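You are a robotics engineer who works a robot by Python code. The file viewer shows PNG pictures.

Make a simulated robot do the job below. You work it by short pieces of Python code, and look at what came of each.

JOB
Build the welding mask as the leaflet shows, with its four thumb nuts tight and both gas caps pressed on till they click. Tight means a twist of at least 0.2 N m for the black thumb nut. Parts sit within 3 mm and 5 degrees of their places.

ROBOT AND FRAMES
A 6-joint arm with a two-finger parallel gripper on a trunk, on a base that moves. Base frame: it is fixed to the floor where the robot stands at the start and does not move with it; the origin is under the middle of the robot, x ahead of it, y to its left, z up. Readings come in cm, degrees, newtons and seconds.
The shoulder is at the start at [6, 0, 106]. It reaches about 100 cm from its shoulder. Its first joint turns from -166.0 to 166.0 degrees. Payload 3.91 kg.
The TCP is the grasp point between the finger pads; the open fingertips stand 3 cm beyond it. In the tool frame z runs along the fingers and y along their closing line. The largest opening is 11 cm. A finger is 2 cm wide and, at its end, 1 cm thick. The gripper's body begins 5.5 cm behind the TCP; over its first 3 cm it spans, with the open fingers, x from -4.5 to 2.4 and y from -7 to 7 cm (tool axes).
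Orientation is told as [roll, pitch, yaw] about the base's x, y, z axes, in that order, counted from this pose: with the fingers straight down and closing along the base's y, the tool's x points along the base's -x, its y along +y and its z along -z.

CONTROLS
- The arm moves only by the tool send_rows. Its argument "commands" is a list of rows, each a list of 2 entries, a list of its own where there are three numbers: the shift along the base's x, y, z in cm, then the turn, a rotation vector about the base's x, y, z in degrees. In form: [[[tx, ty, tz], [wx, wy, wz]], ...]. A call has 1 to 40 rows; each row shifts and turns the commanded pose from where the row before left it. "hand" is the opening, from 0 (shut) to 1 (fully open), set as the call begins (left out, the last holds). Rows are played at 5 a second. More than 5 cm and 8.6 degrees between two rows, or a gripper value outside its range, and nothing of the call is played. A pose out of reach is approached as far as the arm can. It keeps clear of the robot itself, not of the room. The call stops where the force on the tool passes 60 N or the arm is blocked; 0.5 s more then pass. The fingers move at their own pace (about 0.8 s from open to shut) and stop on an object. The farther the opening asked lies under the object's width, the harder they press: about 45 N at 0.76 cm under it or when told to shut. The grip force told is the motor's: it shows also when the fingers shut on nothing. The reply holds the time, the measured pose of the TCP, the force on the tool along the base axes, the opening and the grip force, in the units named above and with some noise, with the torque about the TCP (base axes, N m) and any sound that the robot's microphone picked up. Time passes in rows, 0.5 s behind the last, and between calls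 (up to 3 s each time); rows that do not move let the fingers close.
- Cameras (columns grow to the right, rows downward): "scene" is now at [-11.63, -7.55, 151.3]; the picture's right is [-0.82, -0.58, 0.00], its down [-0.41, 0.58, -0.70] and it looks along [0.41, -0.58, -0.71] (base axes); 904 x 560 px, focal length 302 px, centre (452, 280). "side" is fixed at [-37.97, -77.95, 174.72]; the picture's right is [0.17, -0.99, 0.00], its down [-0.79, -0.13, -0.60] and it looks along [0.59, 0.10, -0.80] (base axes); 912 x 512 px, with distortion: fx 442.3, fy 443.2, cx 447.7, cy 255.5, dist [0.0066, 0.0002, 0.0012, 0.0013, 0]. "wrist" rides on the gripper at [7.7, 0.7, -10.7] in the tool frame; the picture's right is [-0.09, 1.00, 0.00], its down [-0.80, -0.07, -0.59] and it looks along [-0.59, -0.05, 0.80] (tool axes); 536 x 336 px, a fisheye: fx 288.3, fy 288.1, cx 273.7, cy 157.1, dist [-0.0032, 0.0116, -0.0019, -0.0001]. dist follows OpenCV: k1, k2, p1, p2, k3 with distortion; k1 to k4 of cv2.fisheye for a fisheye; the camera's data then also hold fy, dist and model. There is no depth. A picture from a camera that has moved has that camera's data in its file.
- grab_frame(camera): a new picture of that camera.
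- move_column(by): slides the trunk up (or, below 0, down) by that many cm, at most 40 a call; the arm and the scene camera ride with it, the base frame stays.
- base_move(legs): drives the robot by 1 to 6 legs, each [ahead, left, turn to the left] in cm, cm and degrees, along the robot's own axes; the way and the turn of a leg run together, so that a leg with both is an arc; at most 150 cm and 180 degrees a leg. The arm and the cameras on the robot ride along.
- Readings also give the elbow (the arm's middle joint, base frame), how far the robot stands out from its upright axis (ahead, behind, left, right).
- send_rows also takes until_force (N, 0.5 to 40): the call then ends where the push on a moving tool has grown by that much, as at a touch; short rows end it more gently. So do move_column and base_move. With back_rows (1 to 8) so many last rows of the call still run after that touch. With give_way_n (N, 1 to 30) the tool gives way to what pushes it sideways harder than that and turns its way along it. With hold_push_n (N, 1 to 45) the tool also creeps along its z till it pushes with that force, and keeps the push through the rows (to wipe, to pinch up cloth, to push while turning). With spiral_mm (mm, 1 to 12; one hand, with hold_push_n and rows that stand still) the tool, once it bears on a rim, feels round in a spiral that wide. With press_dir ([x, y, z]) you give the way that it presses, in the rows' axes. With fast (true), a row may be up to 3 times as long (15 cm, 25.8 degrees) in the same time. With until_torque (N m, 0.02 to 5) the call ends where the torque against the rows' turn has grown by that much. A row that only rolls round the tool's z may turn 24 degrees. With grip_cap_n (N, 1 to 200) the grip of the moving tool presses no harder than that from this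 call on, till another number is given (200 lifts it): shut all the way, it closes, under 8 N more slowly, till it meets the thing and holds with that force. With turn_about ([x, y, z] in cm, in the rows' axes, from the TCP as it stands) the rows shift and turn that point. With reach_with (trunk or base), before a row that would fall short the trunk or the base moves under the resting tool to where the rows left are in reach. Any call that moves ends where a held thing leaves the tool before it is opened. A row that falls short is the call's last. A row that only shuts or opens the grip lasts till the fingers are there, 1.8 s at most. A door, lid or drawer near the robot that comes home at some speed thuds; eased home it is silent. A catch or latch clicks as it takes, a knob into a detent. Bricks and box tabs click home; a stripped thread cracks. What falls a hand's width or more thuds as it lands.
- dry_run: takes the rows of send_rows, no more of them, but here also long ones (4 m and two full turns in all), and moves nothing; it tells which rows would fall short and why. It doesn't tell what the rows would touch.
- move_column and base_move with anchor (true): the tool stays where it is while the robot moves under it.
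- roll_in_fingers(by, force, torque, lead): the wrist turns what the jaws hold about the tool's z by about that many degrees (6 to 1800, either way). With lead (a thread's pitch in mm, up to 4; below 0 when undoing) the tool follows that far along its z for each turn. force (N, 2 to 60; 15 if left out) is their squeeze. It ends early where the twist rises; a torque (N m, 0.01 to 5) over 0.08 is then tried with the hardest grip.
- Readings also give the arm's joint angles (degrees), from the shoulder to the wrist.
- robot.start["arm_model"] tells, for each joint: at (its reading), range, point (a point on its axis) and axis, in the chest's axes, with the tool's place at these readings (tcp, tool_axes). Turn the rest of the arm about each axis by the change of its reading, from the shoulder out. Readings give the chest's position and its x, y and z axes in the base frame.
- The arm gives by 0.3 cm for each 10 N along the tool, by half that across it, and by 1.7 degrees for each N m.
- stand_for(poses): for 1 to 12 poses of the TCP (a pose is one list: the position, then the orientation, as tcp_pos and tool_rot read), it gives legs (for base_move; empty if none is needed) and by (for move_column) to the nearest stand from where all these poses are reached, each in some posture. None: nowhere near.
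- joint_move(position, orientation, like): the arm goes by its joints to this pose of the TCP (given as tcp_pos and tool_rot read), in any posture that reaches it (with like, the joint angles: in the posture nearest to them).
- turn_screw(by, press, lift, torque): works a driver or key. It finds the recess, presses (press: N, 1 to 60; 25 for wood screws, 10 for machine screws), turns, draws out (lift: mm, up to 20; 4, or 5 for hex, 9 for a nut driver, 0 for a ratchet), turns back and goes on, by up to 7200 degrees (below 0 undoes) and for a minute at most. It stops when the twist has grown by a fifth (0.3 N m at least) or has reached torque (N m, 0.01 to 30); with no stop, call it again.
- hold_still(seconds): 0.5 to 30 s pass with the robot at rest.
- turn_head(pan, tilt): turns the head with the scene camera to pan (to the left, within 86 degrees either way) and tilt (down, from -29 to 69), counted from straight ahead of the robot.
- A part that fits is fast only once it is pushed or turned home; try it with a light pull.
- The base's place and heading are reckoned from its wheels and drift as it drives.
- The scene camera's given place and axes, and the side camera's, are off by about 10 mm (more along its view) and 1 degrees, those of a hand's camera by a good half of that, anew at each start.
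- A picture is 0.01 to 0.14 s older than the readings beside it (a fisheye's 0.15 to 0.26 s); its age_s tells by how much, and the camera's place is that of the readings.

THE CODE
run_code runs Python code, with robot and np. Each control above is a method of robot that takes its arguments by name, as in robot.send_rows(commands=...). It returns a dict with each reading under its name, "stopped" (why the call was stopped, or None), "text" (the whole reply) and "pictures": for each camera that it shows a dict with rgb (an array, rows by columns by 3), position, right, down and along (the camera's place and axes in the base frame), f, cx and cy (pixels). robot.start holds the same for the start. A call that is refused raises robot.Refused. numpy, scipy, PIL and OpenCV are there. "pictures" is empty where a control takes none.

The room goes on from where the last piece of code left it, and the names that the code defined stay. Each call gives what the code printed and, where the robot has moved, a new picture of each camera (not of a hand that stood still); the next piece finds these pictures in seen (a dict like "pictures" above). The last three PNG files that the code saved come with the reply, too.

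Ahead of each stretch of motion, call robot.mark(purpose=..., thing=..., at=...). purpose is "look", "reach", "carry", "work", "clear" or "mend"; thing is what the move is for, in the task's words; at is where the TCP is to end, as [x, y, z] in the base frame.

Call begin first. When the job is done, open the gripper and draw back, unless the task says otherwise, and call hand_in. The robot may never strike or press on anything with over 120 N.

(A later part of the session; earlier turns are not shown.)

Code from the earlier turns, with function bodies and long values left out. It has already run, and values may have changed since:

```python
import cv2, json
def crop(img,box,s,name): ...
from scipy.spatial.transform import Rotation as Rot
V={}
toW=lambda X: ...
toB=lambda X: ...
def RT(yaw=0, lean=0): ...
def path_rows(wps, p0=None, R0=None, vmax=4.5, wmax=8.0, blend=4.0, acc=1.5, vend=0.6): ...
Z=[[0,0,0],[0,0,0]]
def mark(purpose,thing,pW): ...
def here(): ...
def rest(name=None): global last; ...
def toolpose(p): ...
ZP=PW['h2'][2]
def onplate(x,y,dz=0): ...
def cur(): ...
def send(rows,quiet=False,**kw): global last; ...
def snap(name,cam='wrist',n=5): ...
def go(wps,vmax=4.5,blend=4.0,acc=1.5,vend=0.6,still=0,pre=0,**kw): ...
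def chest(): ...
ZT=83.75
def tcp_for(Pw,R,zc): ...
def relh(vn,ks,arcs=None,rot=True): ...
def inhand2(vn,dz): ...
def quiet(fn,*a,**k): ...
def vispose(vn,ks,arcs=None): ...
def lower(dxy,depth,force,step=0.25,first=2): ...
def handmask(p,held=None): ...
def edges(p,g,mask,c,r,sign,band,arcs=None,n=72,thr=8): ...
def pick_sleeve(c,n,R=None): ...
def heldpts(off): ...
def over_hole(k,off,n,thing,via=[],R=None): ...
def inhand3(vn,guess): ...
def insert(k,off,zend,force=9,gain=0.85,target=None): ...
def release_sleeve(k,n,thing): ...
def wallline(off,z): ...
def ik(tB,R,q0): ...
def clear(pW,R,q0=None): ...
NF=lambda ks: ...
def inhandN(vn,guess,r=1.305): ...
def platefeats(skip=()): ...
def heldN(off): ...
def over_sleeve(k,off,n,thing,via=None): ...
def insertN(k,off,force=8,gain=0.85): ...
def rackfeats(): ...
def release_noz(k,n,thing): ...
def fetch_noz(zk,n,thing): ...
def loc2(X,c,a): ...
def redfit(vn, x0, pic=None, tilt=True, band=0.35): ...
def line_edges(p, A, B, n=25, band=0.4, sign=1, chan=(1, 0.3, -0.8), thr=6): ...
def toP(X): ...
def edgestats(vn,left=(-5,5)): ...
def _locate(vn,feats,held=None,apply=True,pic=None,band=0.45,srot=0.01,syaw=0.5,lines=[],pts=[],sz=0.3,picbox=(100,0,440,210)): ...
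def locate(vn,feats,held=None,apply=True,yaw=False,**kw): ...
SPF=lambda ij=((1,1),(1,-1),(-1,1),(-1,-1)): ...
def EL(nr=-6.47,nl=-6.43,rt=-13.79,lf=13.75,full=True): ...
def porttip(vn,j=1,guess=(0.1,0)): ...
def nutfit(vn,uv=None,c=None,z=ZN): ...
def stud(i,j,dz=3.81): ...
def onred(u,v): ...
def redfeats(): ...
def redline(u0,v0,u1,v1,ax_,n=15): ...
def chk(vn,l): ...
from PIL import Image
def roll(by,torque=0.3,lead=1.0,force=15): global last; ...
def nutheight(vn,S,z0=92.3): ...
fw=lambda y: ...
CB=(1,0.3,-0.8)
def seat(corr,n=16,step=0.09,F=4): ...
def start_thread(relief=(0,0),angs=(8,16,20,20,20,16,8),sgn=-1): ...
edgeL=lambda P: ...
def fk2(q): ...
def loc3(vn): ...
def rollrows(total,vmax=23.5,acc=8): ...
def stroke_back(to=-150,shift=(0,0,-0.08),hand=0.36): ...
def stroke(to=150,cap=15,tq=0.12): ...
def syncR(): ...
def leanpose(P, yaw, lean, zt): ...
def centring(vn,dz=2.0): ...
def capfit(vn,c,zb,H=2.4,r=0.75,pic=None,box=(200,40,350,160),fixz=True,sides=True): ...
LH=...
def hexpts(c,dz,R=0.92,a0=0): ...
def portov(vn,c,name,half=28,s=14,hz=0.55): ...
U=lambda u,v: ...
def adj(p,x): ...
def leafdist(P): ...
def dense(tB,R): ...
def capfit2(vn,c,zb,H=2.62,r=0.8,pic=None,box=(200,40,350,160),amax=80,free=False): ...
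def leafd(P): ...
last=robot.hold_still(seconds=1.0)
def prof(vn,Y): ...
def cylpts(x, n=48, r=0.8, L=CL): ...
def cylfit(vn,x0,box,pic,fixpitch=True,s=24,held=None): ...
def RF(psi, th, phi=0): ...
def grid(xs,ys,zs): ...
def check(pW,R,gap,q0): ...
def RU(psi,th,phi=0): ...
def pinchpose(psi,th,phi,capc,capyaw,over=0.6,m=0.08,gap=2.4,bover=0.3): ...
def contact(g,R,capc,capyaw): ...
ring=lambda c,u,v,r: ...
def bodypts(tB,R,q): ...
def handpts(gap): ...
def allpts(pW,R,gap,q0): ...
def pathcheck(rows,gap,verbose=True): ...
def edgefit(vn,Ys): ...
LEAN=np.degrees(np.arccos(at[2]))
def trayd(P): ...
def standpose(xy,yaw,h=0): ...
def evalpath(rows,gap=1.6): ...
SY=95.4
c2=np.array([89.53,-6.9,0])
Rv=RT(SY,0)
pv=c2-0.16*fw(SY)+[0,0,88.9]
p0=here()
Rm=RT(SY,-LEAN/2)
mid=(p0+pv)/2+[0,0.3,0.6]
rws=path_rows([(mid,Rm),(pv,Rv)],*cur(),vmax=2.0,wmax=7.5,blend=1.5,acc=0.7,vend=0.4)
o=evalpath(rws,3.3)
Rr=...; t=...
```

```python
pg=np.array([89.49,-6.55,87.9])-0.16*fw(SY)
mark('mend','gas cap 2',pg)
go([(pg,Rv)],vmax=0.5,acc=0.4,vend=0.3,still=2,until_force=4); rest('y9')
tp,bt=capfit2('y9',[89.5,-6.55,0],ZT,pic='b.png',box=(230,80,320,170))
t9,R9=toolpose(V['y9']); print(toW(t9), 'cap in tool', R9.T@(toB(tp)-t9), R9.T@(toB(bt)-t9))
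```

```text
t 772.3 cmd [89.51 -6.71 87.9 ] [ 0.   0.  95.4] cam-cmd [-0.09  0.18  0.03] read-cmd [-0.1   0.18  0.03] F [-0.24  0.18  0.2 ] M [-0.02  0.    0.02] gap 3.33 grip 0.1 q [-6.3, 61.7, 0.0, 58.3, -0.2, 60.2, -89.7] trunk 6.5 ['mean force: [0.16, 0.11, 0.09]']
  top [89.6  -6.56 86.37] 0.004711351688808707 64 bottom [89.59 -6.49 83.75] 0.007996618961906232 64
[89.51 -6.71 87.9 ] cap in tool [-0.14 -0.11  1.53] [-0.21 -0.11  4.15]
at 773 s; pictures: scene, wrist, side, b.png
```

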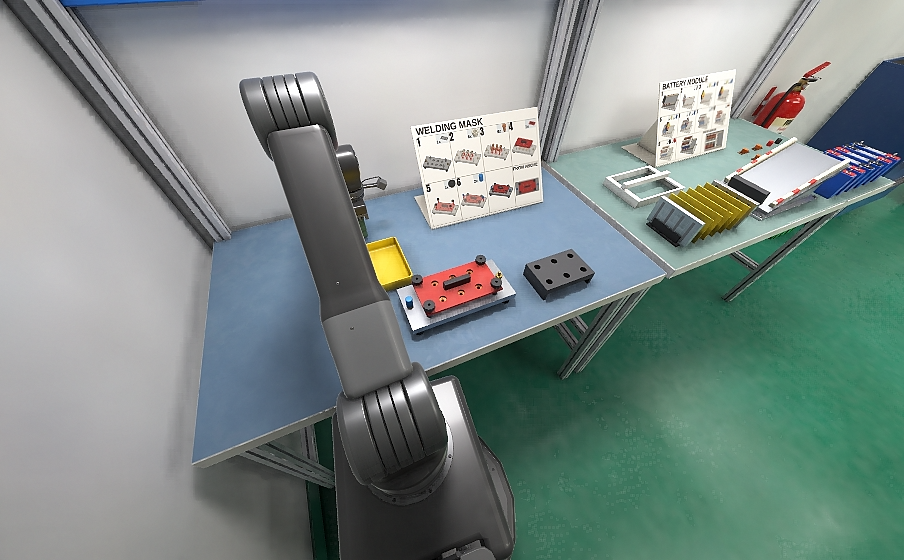

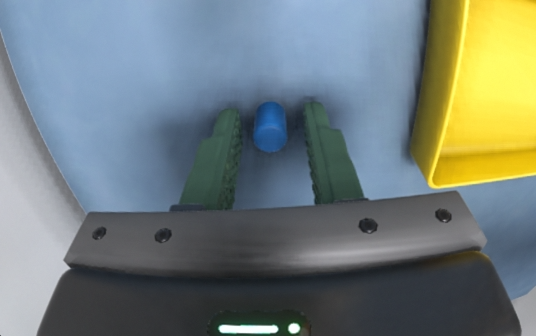

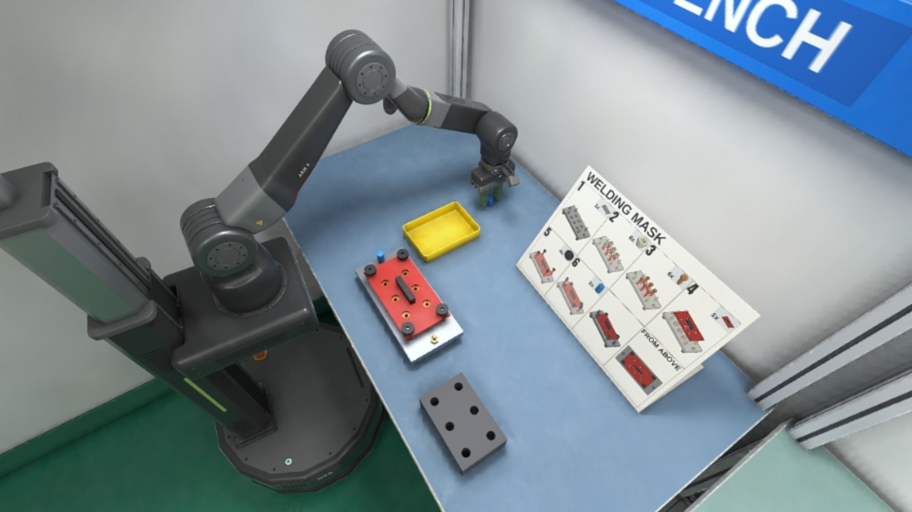

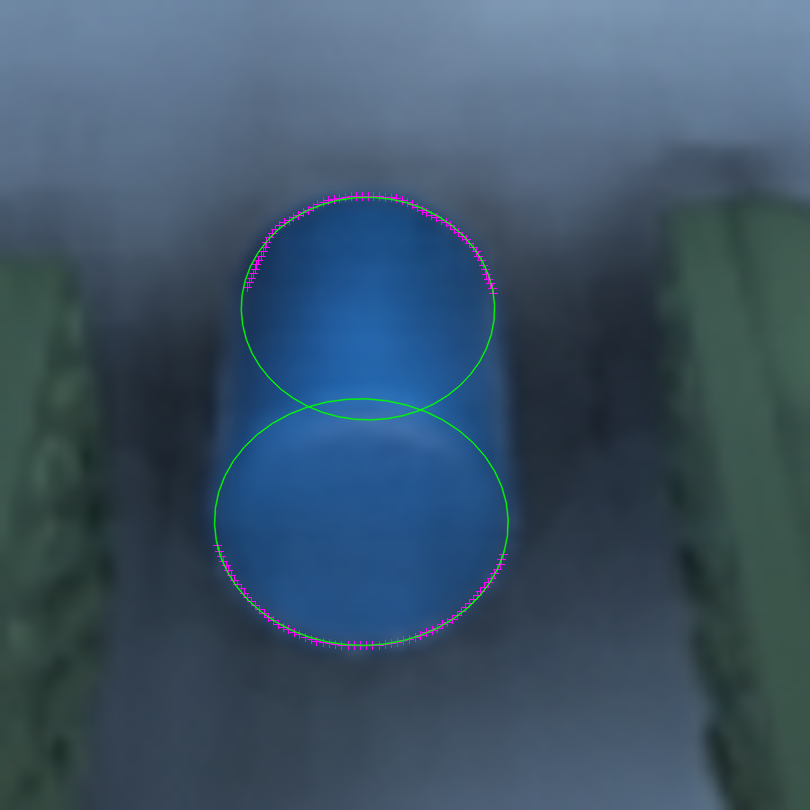

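```python
mark('mend','gas cap 2',here()+[0.08,0,0])
send([[toB(np.array([0.08,0,0])).tolist(),[0,0,0]]]+[Z]*6,hand=0,grip_cap_n=16); rest('w0')
tp,bt=capfit2('w0',[89.6,-6.55,0],ZT,pic='b.png',box=(230,80,320,170),amax=60)
t9,R9=toolpose(V['w0']); CT2=R9.T@(toB(tp)-t9); CB2=R9.T@(toB(bt)-t9); print('cap in tool',CT2,CB2, 'CB (cap 1)',CB)
print(last['text'])
print(LH)
```

```text
t 775.8 cmd [89.59 -6.71 87.9 ] [ 0.   0.  95.4] cam-cmd [0.03 0.12 0.14] read-cmd [-0.05  0.1  -0.04] F [ 0.77 -0.81  1.2 ] M [0.01 0.01 0.  ] gap 1.59 grip 12.9 q [-6.2, 61.8, 0.0, 58.0, 0.0, 60.1, -89.8] trunk 6.5 ['mean force: [-0.07, -0.85, 1.02]']
  top [89.58 -6.6  86.37] 0.005586445815148222 48 bottom [89.56 -6.53 83.75] 0.0052241969981485226 48
cap in tool [-0.11 -0.01  1.53] [-0.18  0.01  4.15] CB (cap 1) (1, 0.3, -0.8)
time: 776.3
tcp_pos: [47.81, -75.98, 87.86]
tool_rot: [0.2, -0.1, 41.9]
ft_force: [0.3, -0.9, 2.3]
mean force: [0.47, -0.15, 1.23]
moment: [-0.03, -0.01, 0.02]
finger_gap: 1.59
grip_force: 12.8
joint angles: [-6.2, 61.8, 0.0, 58.0, 0.0, 60.1, -89.8]
elbow: [33.51, -50.07, 130.58]
trunk travel left (down, up): [-47.5, 6.5]
robot x, y, heading: [5.91, -18.97, -54.3]
stands out: [76.6, 28.0, 28.0, 28.0]
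chest position: [6.15, -19.02, 106.0]
chest axes: [[0.5855, -0.8107, -0.0019], [0.8107, 0.5855, -0.0001], [0.0012, -0.0014, 1.0]]
head pan, tilt: [-18.1, 50.0]
[((6, 13.755, 0), (-6, 13.755, 0), 1, (0.33, 0.33, 0.33), 0.3, 24), ((-6.43, 13.4, 0), (-6.43, 9, 0), 0, (1, 0.3, -0.8), 0.3, 12), ((6.45, 9, 0), (6.45, 13.4, 0), 0, (1, 0.3, -0.8), 0.3, 12)]
at 776 s; pictures: scene, wrist, side, b.png
```

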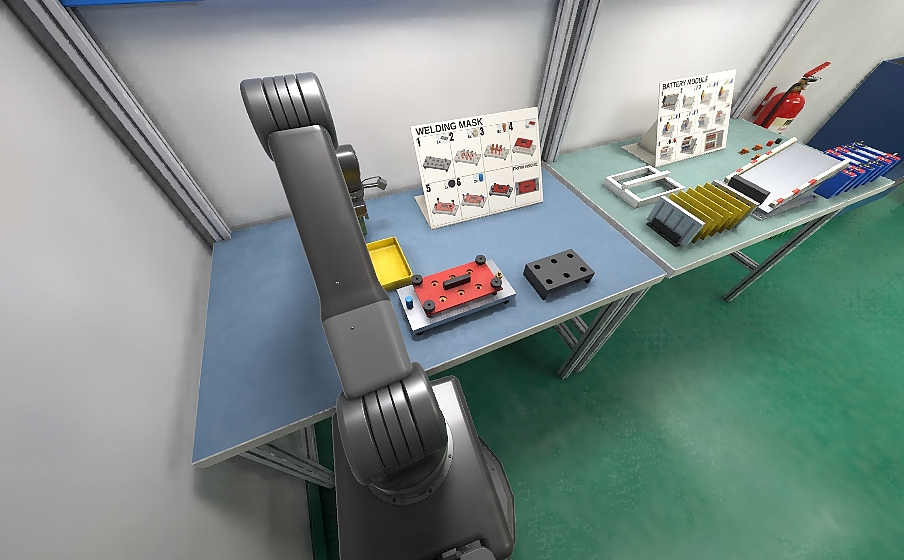

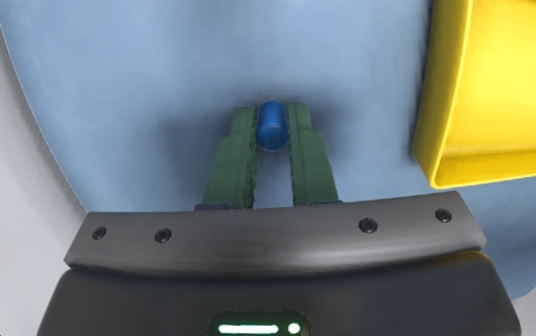

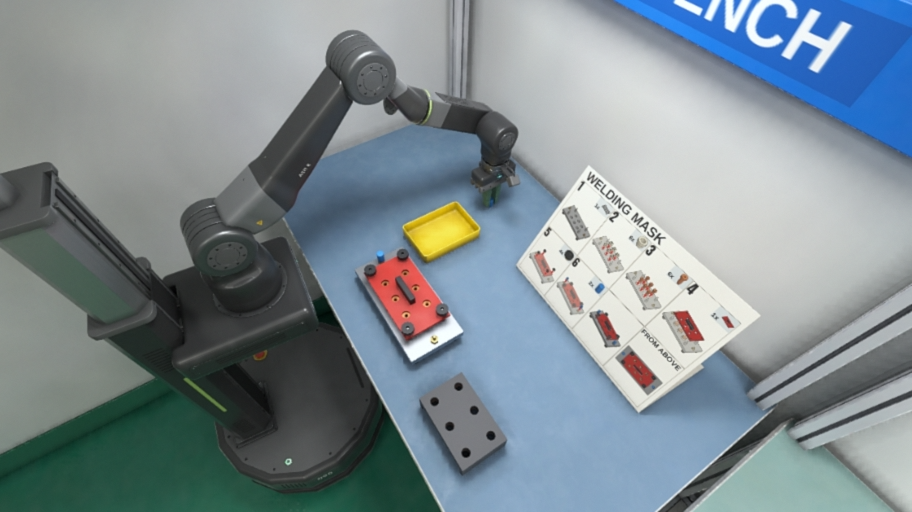

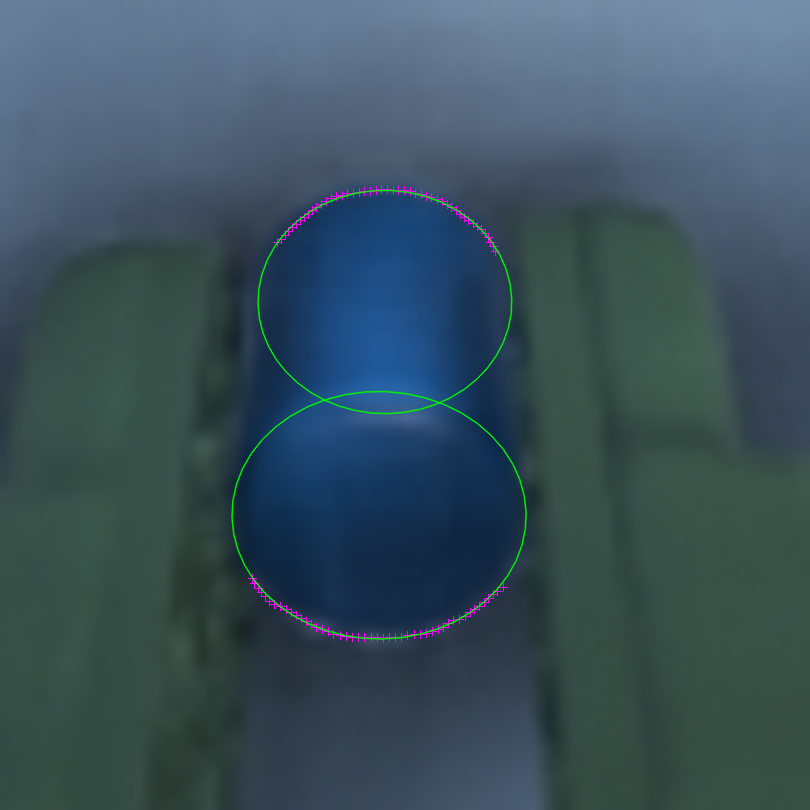

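```python
CB2=np.array([-0.15,0,4.15]); PT=onplate(0.02,-12.29,1.89)
ph=PT+[0,0,1.6]-toW(Rv@CB2); p0=here(); print(PT,ph)
wps=[(p0+[-1,-1,6.5],None),(np.array([ph[0]+5,ph[1]+2.5,98.6]),None),(ph+[0,0,2.2],None),(ph,None)]
rws=path_rows(wps,*cur(),vmax=3.2,blend=4,acc=0.7,vend=0.4)
o=evalpath(rws,1.6); t=cur()[0]
for r_,oo in zip(rws,o):
    t=t+np.array(r_[0]); w=toW(t); print(np.round(w,1),'plate xy',np.round(toP(w[None])[0][:2],1),'cap bottom',round(w[2]-4.15,1),np.round(oo[:7]).astype(int),oo[7:9].round(1),oo[12].round(1))
print([np.round(toP(np.array(stud(i))[None])[0],1) for i in range(0)])
```

```text
[ 57.05 -38.44  89.5 ] [ 57.07 -38.59  95.25]
[89.5 -6.8 88.6] plate xy [35.3 16.2] cap bottom 84.4 [ -6  61   0  58   0  61 -90] [ 0. 10.] 6.2
[89.3 -7.  89.9] plate xy [35.1 16. ] cap bottom 85.7 [ -6  60   0  58   0  62 -90] [0.  9.9] 6.3
[89.  -7.3 91.8] plate xy [34.7 15.7] cap bottom 87.7 [ -6  58   0  59   0  63 -90] [0.  9.8] 6.3
[87.9 -8.5 94. ] plate xy [33.5 14.7] cap bottom 89.8 [ -5  55   0  60   0  64 -91] [0.  9.5] 6.2
[ 85.9 -10.6  94.8] plate xy [31.3 12.7] cap bottom 90.7 [ -3  53   0  65   0  63 -93] [0.  9.2] 5.3
[ 83.8 -12.8  95.2] plate xy [29.  10.7] cap bottom 91.0 [ -1  50   0  69   0  61 -95] [0.  9.6] 4.6
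[ 81.7 -15.1  95.5] plate xy [26.7  8.7] cap bottom 91.3 [  1  48   0  72   0  60 -97] [ 0.  10.9] 4.7
[ 79.6 -17.3  95.8] plate xy [24.4  6.6] cap bottom 91.7 [   4   46    0   76    0   58 -100] [ 0.  10.4] 5.1
[ 77.5 -19.6  96.2] plate xy [22.2  4.6] cap bottom 92.0 [   6   44    0   79    0   57 -102] [ 0.  10.5] 5.4
[ 75.4 -21.8  96.5] plate xy [19.9  2.6] cap bottom 92.3 [   9   42    0   81    0   56 -105] [ 0.  11.3] 6.3
[ 73.3 -24.   96.8] plate xy [17.6  0.5] cap bottom 92.7 [  12   41    0   84    0   55 -108] [ 0.  12.8] 7.7
[ 71.2 -26.3  97.1] plate xy [15.3 -1.5] cap bottom 93.0 [  15   39    0   86    0   55 -111] [ 0.  14.7] 9.5
[ 69.1 -28.5  97.5] plate xy [13.  -3.5] cap bottom 93.3 [  18   38    0   87    0   54 -114] [ 0.  16.9] 11.4
[ 67.1 -30.7  97.8] plate xy [10.7 -5.6] cap bottom 93.7 [  22   37    0   89    0   54 -117] [ 0.  19.1] 13.5
[ 65.  -33.   98.1] plate xy [ 8.4 -7.6] cap bottom 94.0 [  25   36    0   90    0   54 -121] [ 0.  21.3] 15.6
[ 62.8 -35.2  98.4] plate xy [ 6.1 -9.6] cap bottom 94.2 [  29   35    0   90    0   54 -125] [ 0.  23.4] 17.6
[ 60.3 -36.9  98.2] plate xy [  3.4 -11.1] cap bottom 94.0 [  32   35    0   92    0   53 -128] [ 0.  25.7] 19.3
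[ 58.2 -38.   97.7] plate xy [  1.2 -12. ] cap bottom 93.6 [  35   34    0   94    0   52 -131] [ 0.  27.4] 20.4
[ 57.1 -38.6  96.7] plate xy [  0.  -12.4] cap bottom 92.5 [  36   35    0   95    0   50 -132] [ 0.  27.9] 20.8
[ 57.1 -38.6  95.6] plate xy [  0.  -12.4] cap bottom 91.5 [  36   36    0   95    0   48 -132] [ 0.  27.4] 20.5
[ 57.1 -38.6  95.2] plate xy [  0.  -12.4] cap bottom 91.1 [  36   37    0   96    0   48 -132] [ 0.  27.2] 20.4
[]
at 776 s; pictures: none, as the robot has not moved
```

```python
mark('carry','gas cap 2',ph)
send(rws+[Z]*2); rest('w1'); print(last['text'])
Image.fromarray(cv2.resize(V['w1']['rgb'],None,fx=2.4,fy=2.4,interpolation=cv2.INTER_CUBIC)).save('a.png')
```

```text
t 781.6 cmd [ 57.07 -38.59  95.25] [ 0.   0.  95.4] cam-cmd [-0.1   0.45  0.12] read-cmd [-0.11  0.33  0.04] F [ 0.65  0.89 -0.4 ] M [-0.01 -0.01 -0.01] gap 1.59 grip 13.2 q [35.8, 36.1, 0.0, 96.1, 0.0, 47.9, -131.8] trunk 6.5 ['mean force: [-0.16, 0.04, -0.03]']
time: 782.1
tcp_pos: [3.0, -68.55, 95.29]
tool_rot: [0.1, -0.1, 41.9]
ft_force: [-0.3, 0.0, 0.4]
mean force: [0.14, -0.34, -0.09]
moment: [-0.01, 0.04, 0.03]
finger_gap: 1.59
grip_force: 13.3
joint angles: [35.8, 36.1, 0.0, 96.1, 0.0, 47.9, -131.8]
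elbow: [9.4, -45.07, 143.74]
trunk travel left (down, up): [-47.5, 6.5]
robot x, y, heading: [5.91, -18.97, -54.3]
stands out: [48.2, 28.0, 28.0, 41.7]
chest position: [5.95, -19.16, 105.98]
chest axes: [[0.5855, -0.8107, -0.0008], [0.8107, 0.5855, 0.001], [-0.0004, -0.0012, 1.0]]
head pan, tilt: [-18.1, 50.0]
at 782 s; pictures: scene, wrist, side, a.png
```

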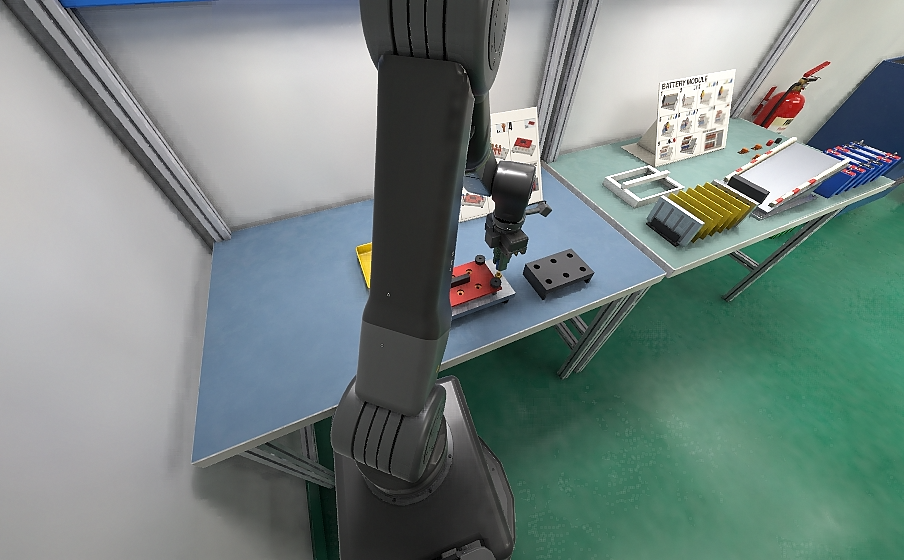

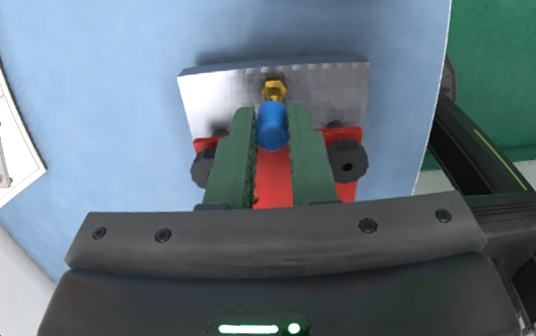

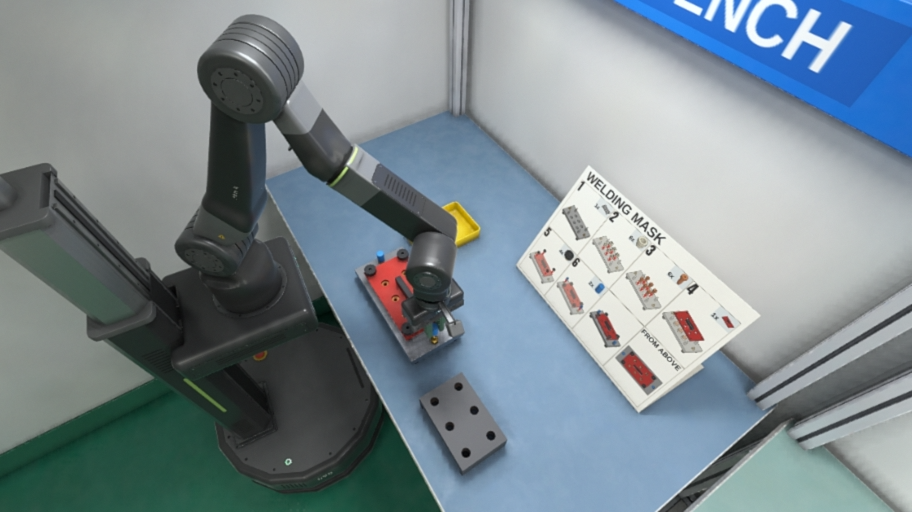

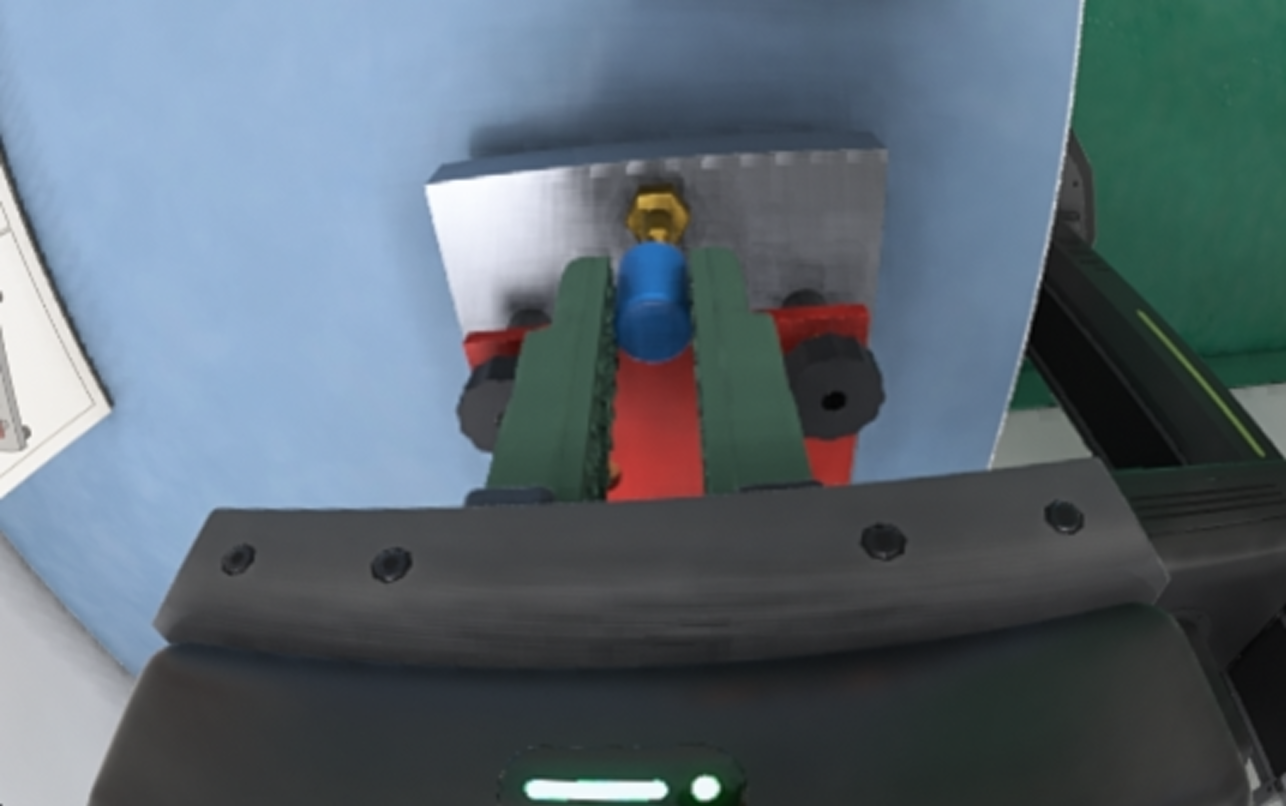

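```python
RH=[((-6,-13.757,0),(6,-13.757,0),1,(0.33,0.33,0.33),0.4,30),((-6.43,-9.5,0),(-6.43,-13.4,0),0,(1,0.3,-0.8),0.4,12),((6.45,-13.4,0),(6.45,-9.5,0),0,(1,0.3,-0.8),0.4,12)]
x=locate('w1',[],lines=RH,apply=False,pic='a.png',picbox=(160,45,385,150))
RH2=[((-6,-13.757,0),(6,-13.757,0),1,(1,0.3,-0.8),0.4,30)]+RH[1:]
x2=locate('w1',[],lines=RH2,apply=False)
print(toW(x[:3]),x[3:],toW(x2[:3]),x2[3:])
V['w1b']=dict(V['w1']); t0,R0=V['w1']['cmd']; V['w1b']['cmd']=(t0+x[:3],Rot.from_rotvec(np.radians(x[3:6])).as_matrix()@R0)
_=portov('w1b',(0.02,-12.29),'b.png',hz=0.75)
```

```text
locate [ 0.06  0.26 -0.19] [ 0.  0. -0.] n [30, 12, 12] med 0.008
  locate [ 0.06  0.26 -0.19] [0.   0.   0.01] n [30, 12, 12] med 0.006
[ 0.06  0.26 -0.19] [ 0. -0. -0.] [ 0.06  0.26 -0.19] [ 0.   -0.    0.01]
at 782 s; pictures: a.png, b.png
```

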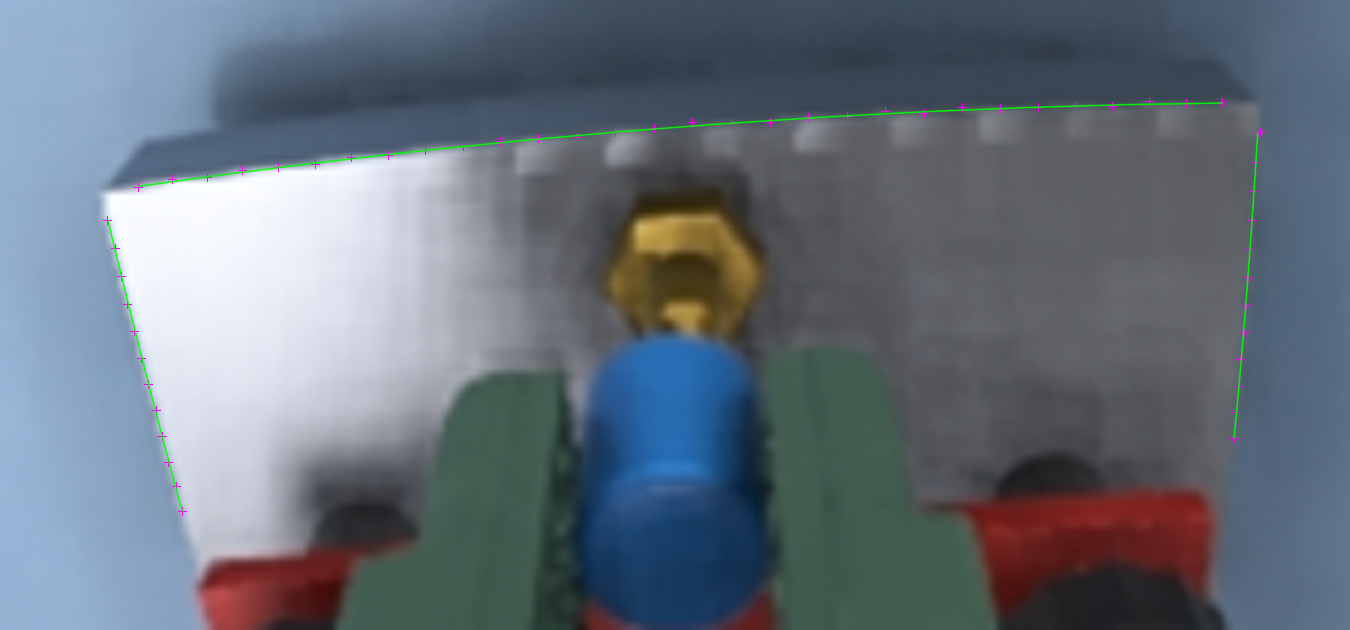

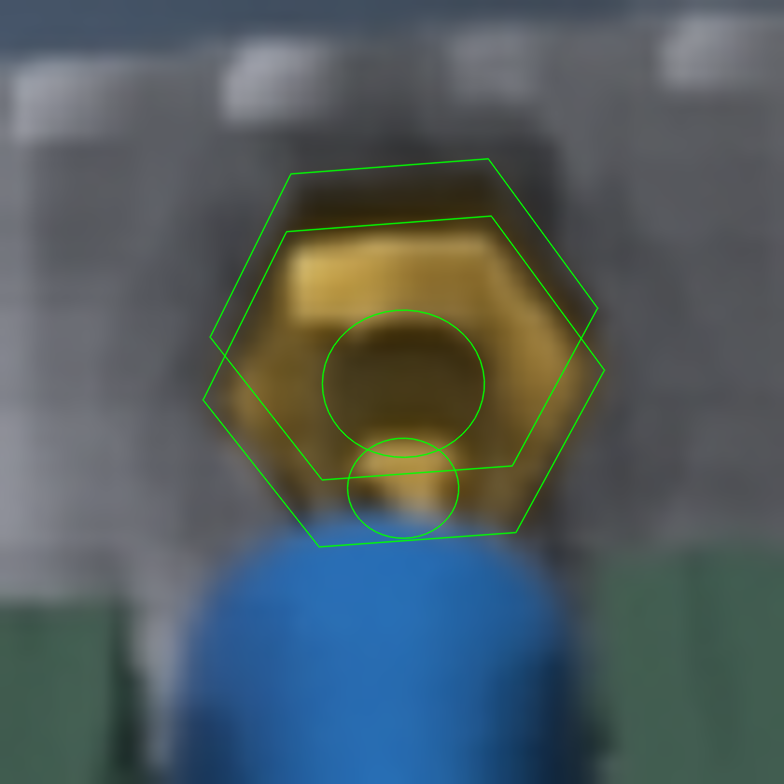

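```python
x=locate('w1',[],lines=RH2,apply=True)
t1,R1=toolpose(V['w1']); w1=toW(t1)
tp,bt=capfit2('w1',w1+toW(R1@CB2),w1[2]-4.15,pic='b.png',box=(230,80,320,170),amax=55)
print('cap in tool',R1.T@(toB(tp)-t1),R1.T@(toB(bt)-t1))
tg=PT+[0,0,0.35]-toW(Rv@CB2); d=tg-here(); tg=here()+d*[0.9,0.9,1]; print(here(),tg)
mark('carry','gas cap 2',tg)
go([(tg,Rv)],vmax=0.5,acc=0.3,vend=0.2,still=2,until_force=4); rest('w2')
x=locate('w2',[],lines=RH2,apply=True,pic='a.png',picbox=(150,45,395,160))
t1,R1=toolpose(V['w2']); print('cap bottom - pin top',toW(t1+R1@CB2)-PT)
```

```text
locate [ 0.06  0.26 -0.19] [0.   0.   0.01] n [30, 12, 12] med 0.006
  top [ 57.12 -38.22  93.53] 0.004805934800718725 44 bottom [ 57.13 -38.19  90.91] 0.006043089075817076 44
cap in tool [-0.11  0.    1.53] [-0.14 -0.01  4.15]
[ 57.13 -38.33  95.06] [ 57.07 -38.56  94.  ]
t 783.5 cmd [ 57.07 -38.56  94.  ] [ 0.   0.  95.4] cam-cmd [-0.18  0.04  0.16] read-cmd [-0.17 -0.09  0.17] F [-0.77  0.81  0.4 ] M [-0.02 -0.01 -0.01] gap 1.59 grip 12.6 q [36.2, 37.6, 0.0, 96.0, 0.0, 46.5, -132.2] trunk 6.5 ['mean force: [-0.41, 0.01, 0.27]']
  locate [ 0.06 -0.14 -0.05] [-0.  0. -0.] n [30, 12, 12] med 0.006
cap bottom - pin top [ 0.07 -0.12  0.3 ]
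at 784 s; pictures: scene, wrist, side, b.png, a.png
```

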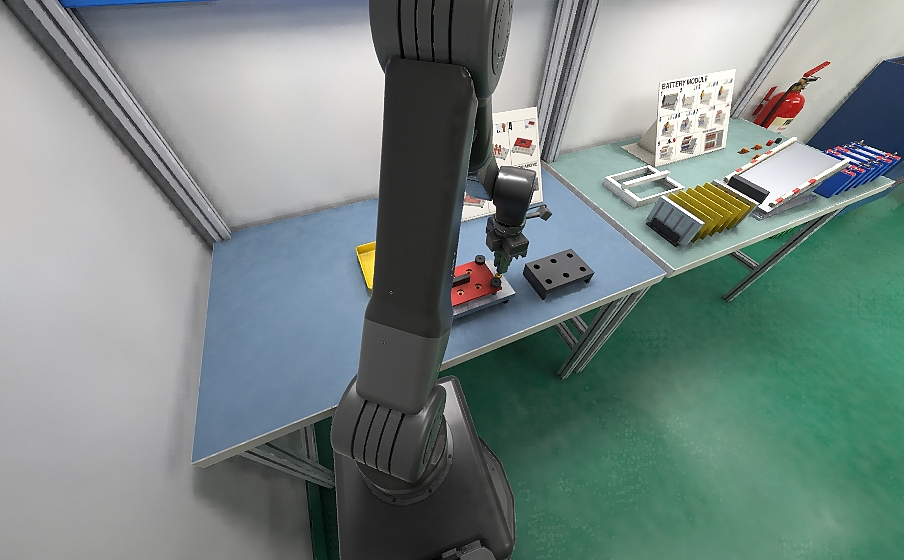

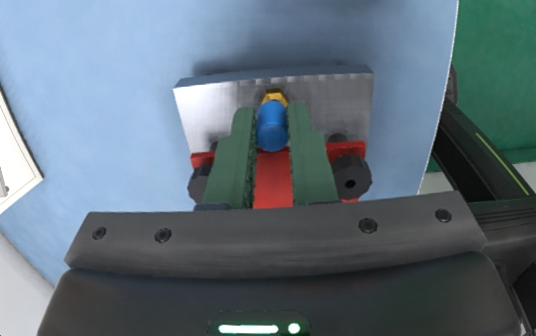

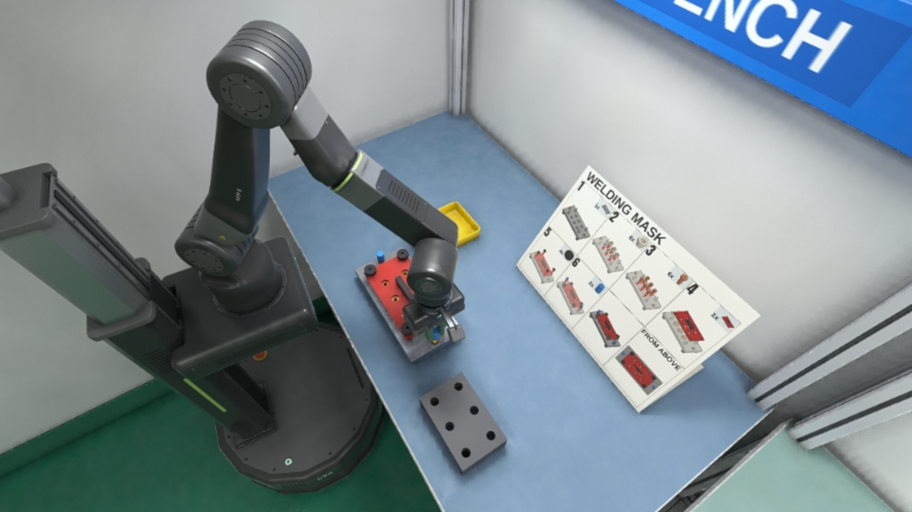

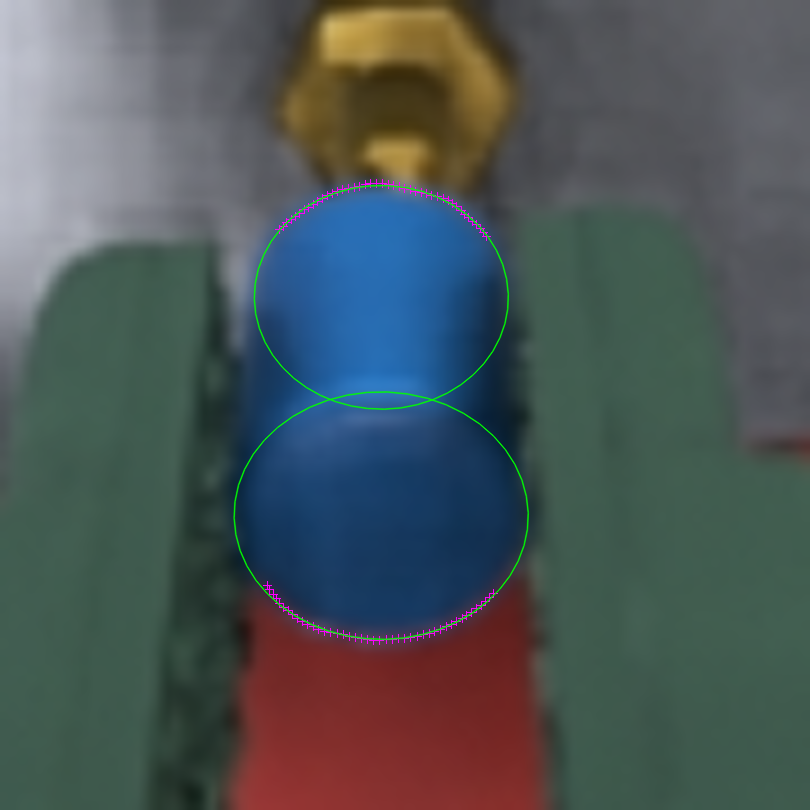

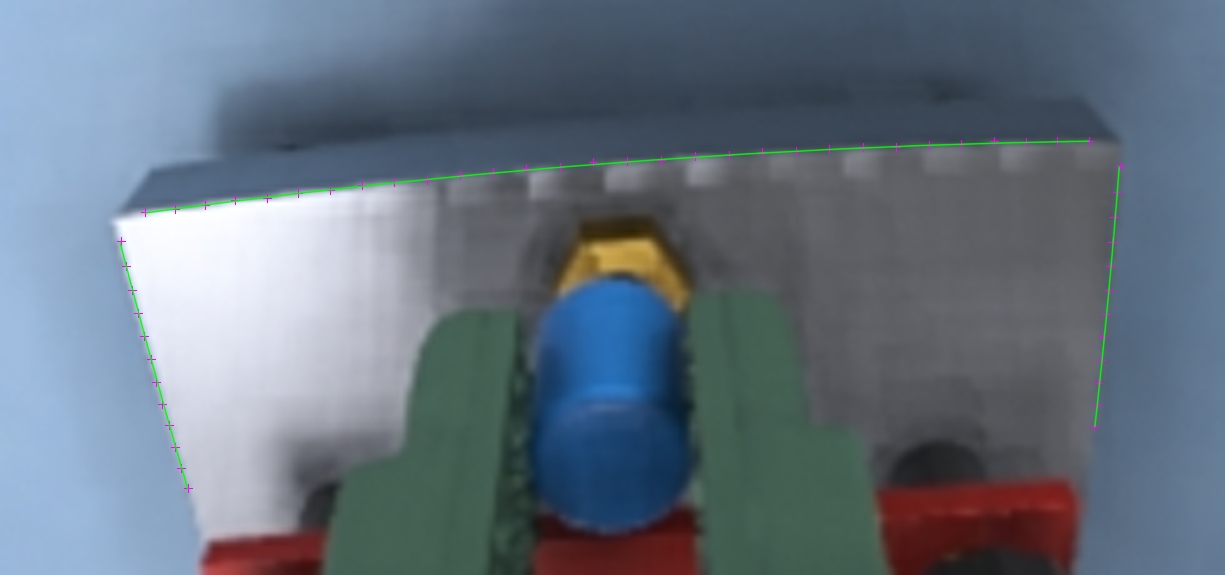

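```python
mark('carry','gas cap 2',PT+[0,0,-0.95]-toW(Rv@CB2))
rows=[[toB(np.array([-0.06,0.10,-0.08])).tolist(),[0,0,0]]]+[[[0,0,-0.12],[0,0,0]]]*13
send(rows,until_force=5); print(last['text'])
rest('w3'); print(last['mean force'])
x=locate('w3',[],lines=RH2,apply=True,pic='a.png',picbox=(150,45,395,160))
t1,R1=toolpose(V['w3']); print('cap bottom - pin top',toW(t1+R1@CB2)-PT,'dz',toW(t1+R1@CB2)[2]-ZP)
w1=toW(t1); tp,bt=capfit2('w3',w1+toW(R1@CB2),w1[2]-4.15,pic='b.png',box=(230,80,320,170),amax=55)
print('cap in tool',R1.T@(toB(tp)-t1),R1.T@(toB(bt)-t1))
```

```text
t 787.3 cmd [ 57.08 -38.6   92.6 ] [ 0.   0.  95.4] cam-cmd [-0.22 -0.02  0.26] read-cmd [-0.07  0.26  0.19] F [-1.68 -0.25  0.4 ] M [-0.02  0.1   0.01] gap 1.59 grip 13.3 q [36.0, 39.0, 0.0, 96.6, -0.1, 44.7, -131.9] trunk 6.5 ["stopped in row 14: the force on the tool changed by as much as was asked; the commanded pose now lies on the row's line, as far along as the tool got"]
time: 787.3
tcp_pos: [2.97, -68.64, 92.79]
tool_rot: [0.3, -0.1, 41.9]
ft_force: [-1.2, 1.2, 0.4]
moment: [0.07, 0.08, 0.01]
finger_gap: 1.59
grip_force: 13.3
joint angles: [36.0, 39.0, 0.0, 96.6, -0.1, 44.7, -131.9]
elbow: [9.61, -47.47, 142.65]
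joints allow a turn about the tool's z of: [300.0, -40.0]
trunk travel left (down, up): [-47.5, 6.5]
robot x, y, heading: [5.91, -18.97, -54.3]
stands out: [48.3, 28.0, 28.0, 41.9]
chest position: [5.93, -19.14, 105.97]
chest axes: [[0.5855, -0.8107, -0.0005], [0.8107, 0.5855, 0.0011], [-0.0006, -0.001, 1.0]]
head pan, tilt: [-18.1, 50.0]
stopped in row 14: the force on the tool changed by as much as was asked; the commanded pose now lies on the row's line, as far along as the tool got
[-2.04, 2.27, -0.14]
  locate [-0.01  0.04  0.02] [ 0.    0.   -0.11] n [30, 12, 12] med 0.005
cap bottom - pin top [ 0.    0.03 -1.03] dz 0.8628058648324242
  top [ 57.06 -38.46  91.09] 0.005260889375517941 45 bottom [ 57.07 -38.39  88.47] 0.008709042723471672 44
cap in tool [-0.1  -0.    1.53] [-0.17 -0.01  4.15]
at 788 s; pictures: scene, wrist, side, a.png, b.png
```

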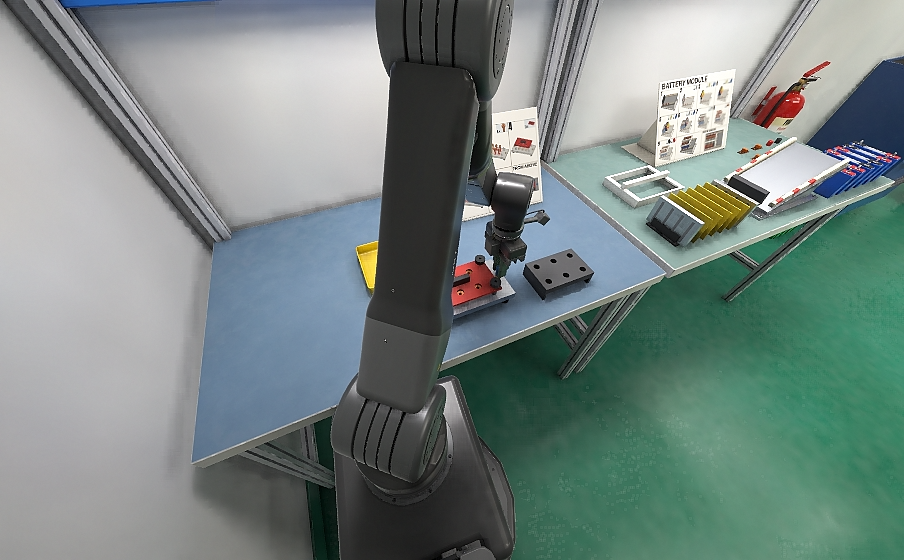

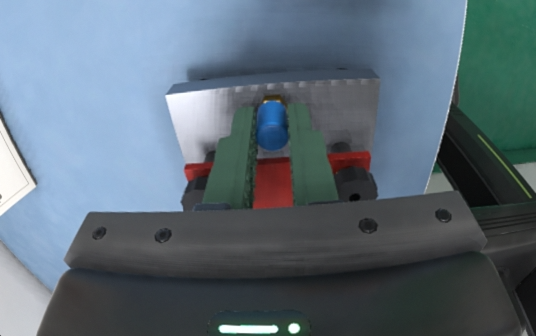

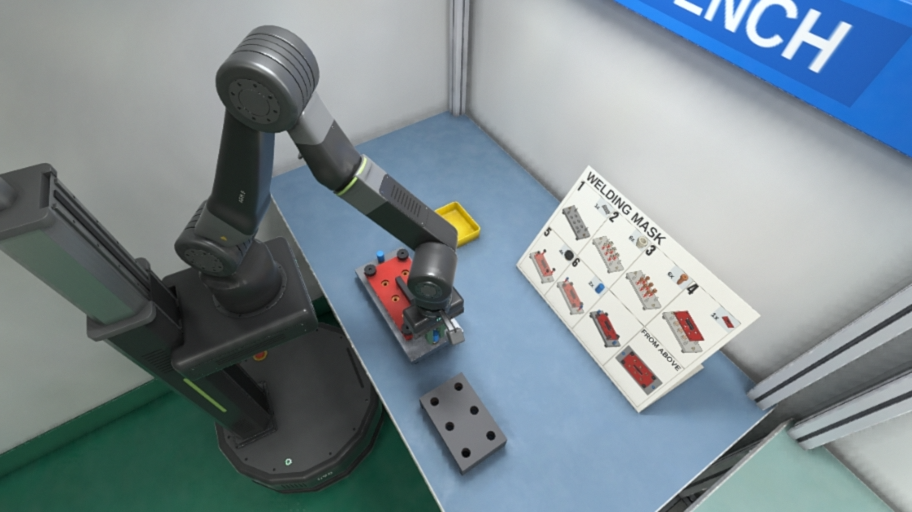

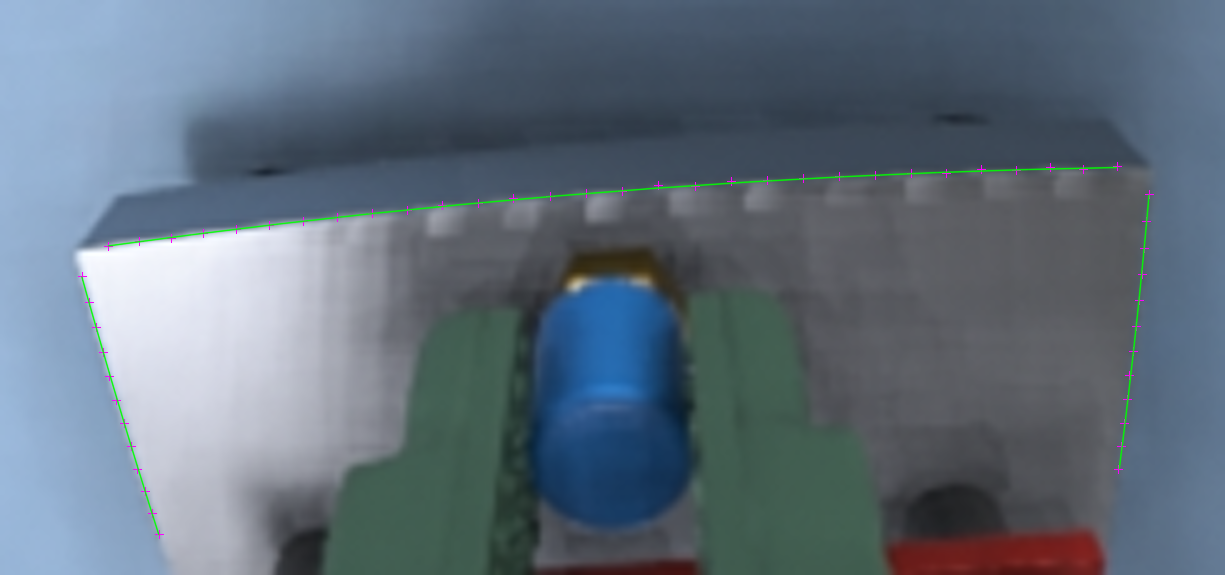

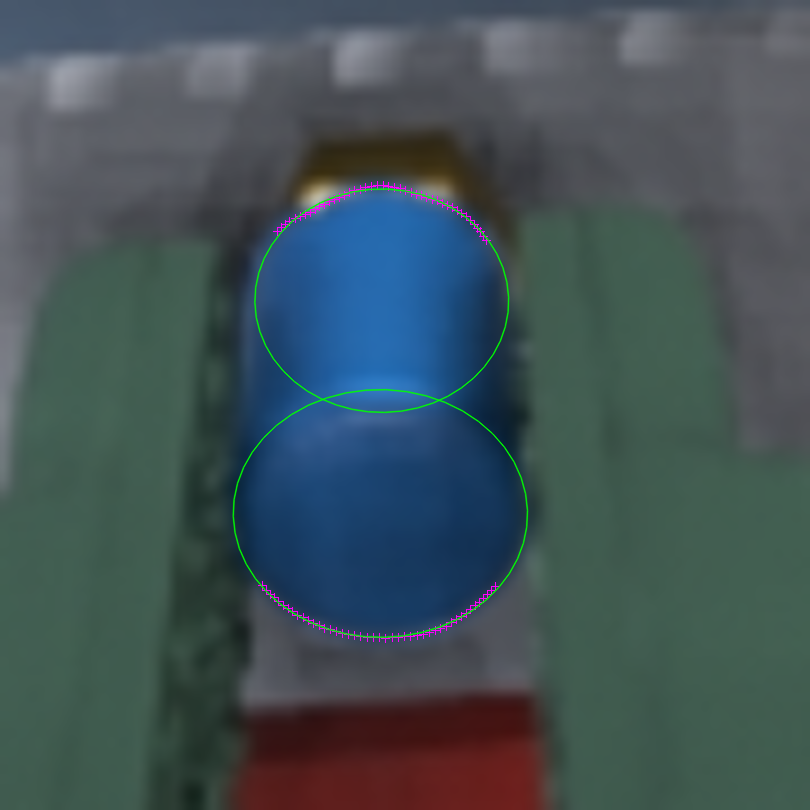

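```python
mark('work','gas cap 2',here()-[0.05,0,0.2])
send([[toB(np.array([-0.05,0,0])).tolist(),[0,0,0]]]+[Z]*2,hand=0,grip_cap_n=35); print(last['text'])
send([[[0,0,-0.08],[0,0,0]]]*15,until_force=24); print(last['text'])
snap('w4'); crop(V['w4']['rgb'],(230,80,320,170),9,'b.png')
```

```text
t 788.5 cmd [ 57.02 -38.56  92.62] [ 0.   0.  95.4] cam-cmd [-0.14  0.09  0.33] read-cmd [-0.04  0.24  0.18] F [-0.12 -0.16 -0.3 ] M [ 0.02  0.03 -0.02] gap 1.56 grip 34.7 q [36.0, 38.8, 0.0, 96.8, 0.0, 44.2, -132.1] trunk 6.5 ['mean force: [-0.88, 0.76, -0.01]']
time: 788.5
tcp_pos: [2.97, -68.6, 92.8]
tool_rot: [-0.1, -0.1, 41.9]
ft_force: [-0.2, 0.0, -0.3]
mean force: [-0.88, 0.76, -0.01]
moment: [0.04, 0.0, -0.02]
finger_gap: 1.56
grip_force: 34.7
joint angles: [36.0, 38.8, 0.0, 96.8, 0.0, 44.2, -132.1]
elbow: [9.51, -46.93, 142.72]
joints allow a turn about the tool's z of: [300.0, -40.0]
trunk travel left (down, up): [-47.5, 6.5]
robot x, y, heading: [5.91, -18.98, -54.3]
stands out: [48.2, 28.0, 28.0, 41.9]
chest position: [5.94, -19.17, 105.98]
chest axes: [[0.5856, -0.8106, -0.0007], [0.8106, 0.5856, 0.0011], [-0.0005, -0.0012, 1.0]]
head pan, tilt: [-18.1, 50.0]
t 791.8 cmd [ 57.02 -38.56  91.42] [ 0.   0.  95.4] cam-cmd [-0.31  0.13  1.12] read-cmd [-0.28  0.09  1.18] F [-2.16  0.1  21.8 ] M [-0.    0.03 -0.02] gap 1.57 grip 34.8 q [36.1, 39.3, 0.0, 96.9, -0.1, 43.5, -132.1] trunk 6.5 ['heard: snap']
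time: 791.8
tcp_pos: [2.71, -68.5, 92.6]
tool_rot: [-0.1, 0.3, 41.9]
ft_force: [-1.2, 1.8, 21.8]
moment: [0.02, 0.02, -0.02]
finger_gap: 1.57
grip_force: 34.8
joint angles: [36.1, 39.3, 0.0, 96.9, -0.1, 43.5, -132.1]
elbow: [9.49, -47.34, 142.53]
joints allow a turn about the tool's z of: [300.0, -40.0]
trunk travel left (down, up): [-47.5, 6.5]
robot x, y, heading: [5.91, -18.97, -54.3]
stands out: [48.0, 28.0, 28.0, 41.9]
chest position: [5.9, -19.0, 106.03]
chest axes: [[0.5855, -0.8106, 0.0004], [0.8106, 0.5855, 0.0002], [-0.0004, 0.0002, 1.0]]
head pan, tilt: [-18.1, 50.0]
heard: snap
at 792 s; pictures: scene, wrist, side, b.png
```

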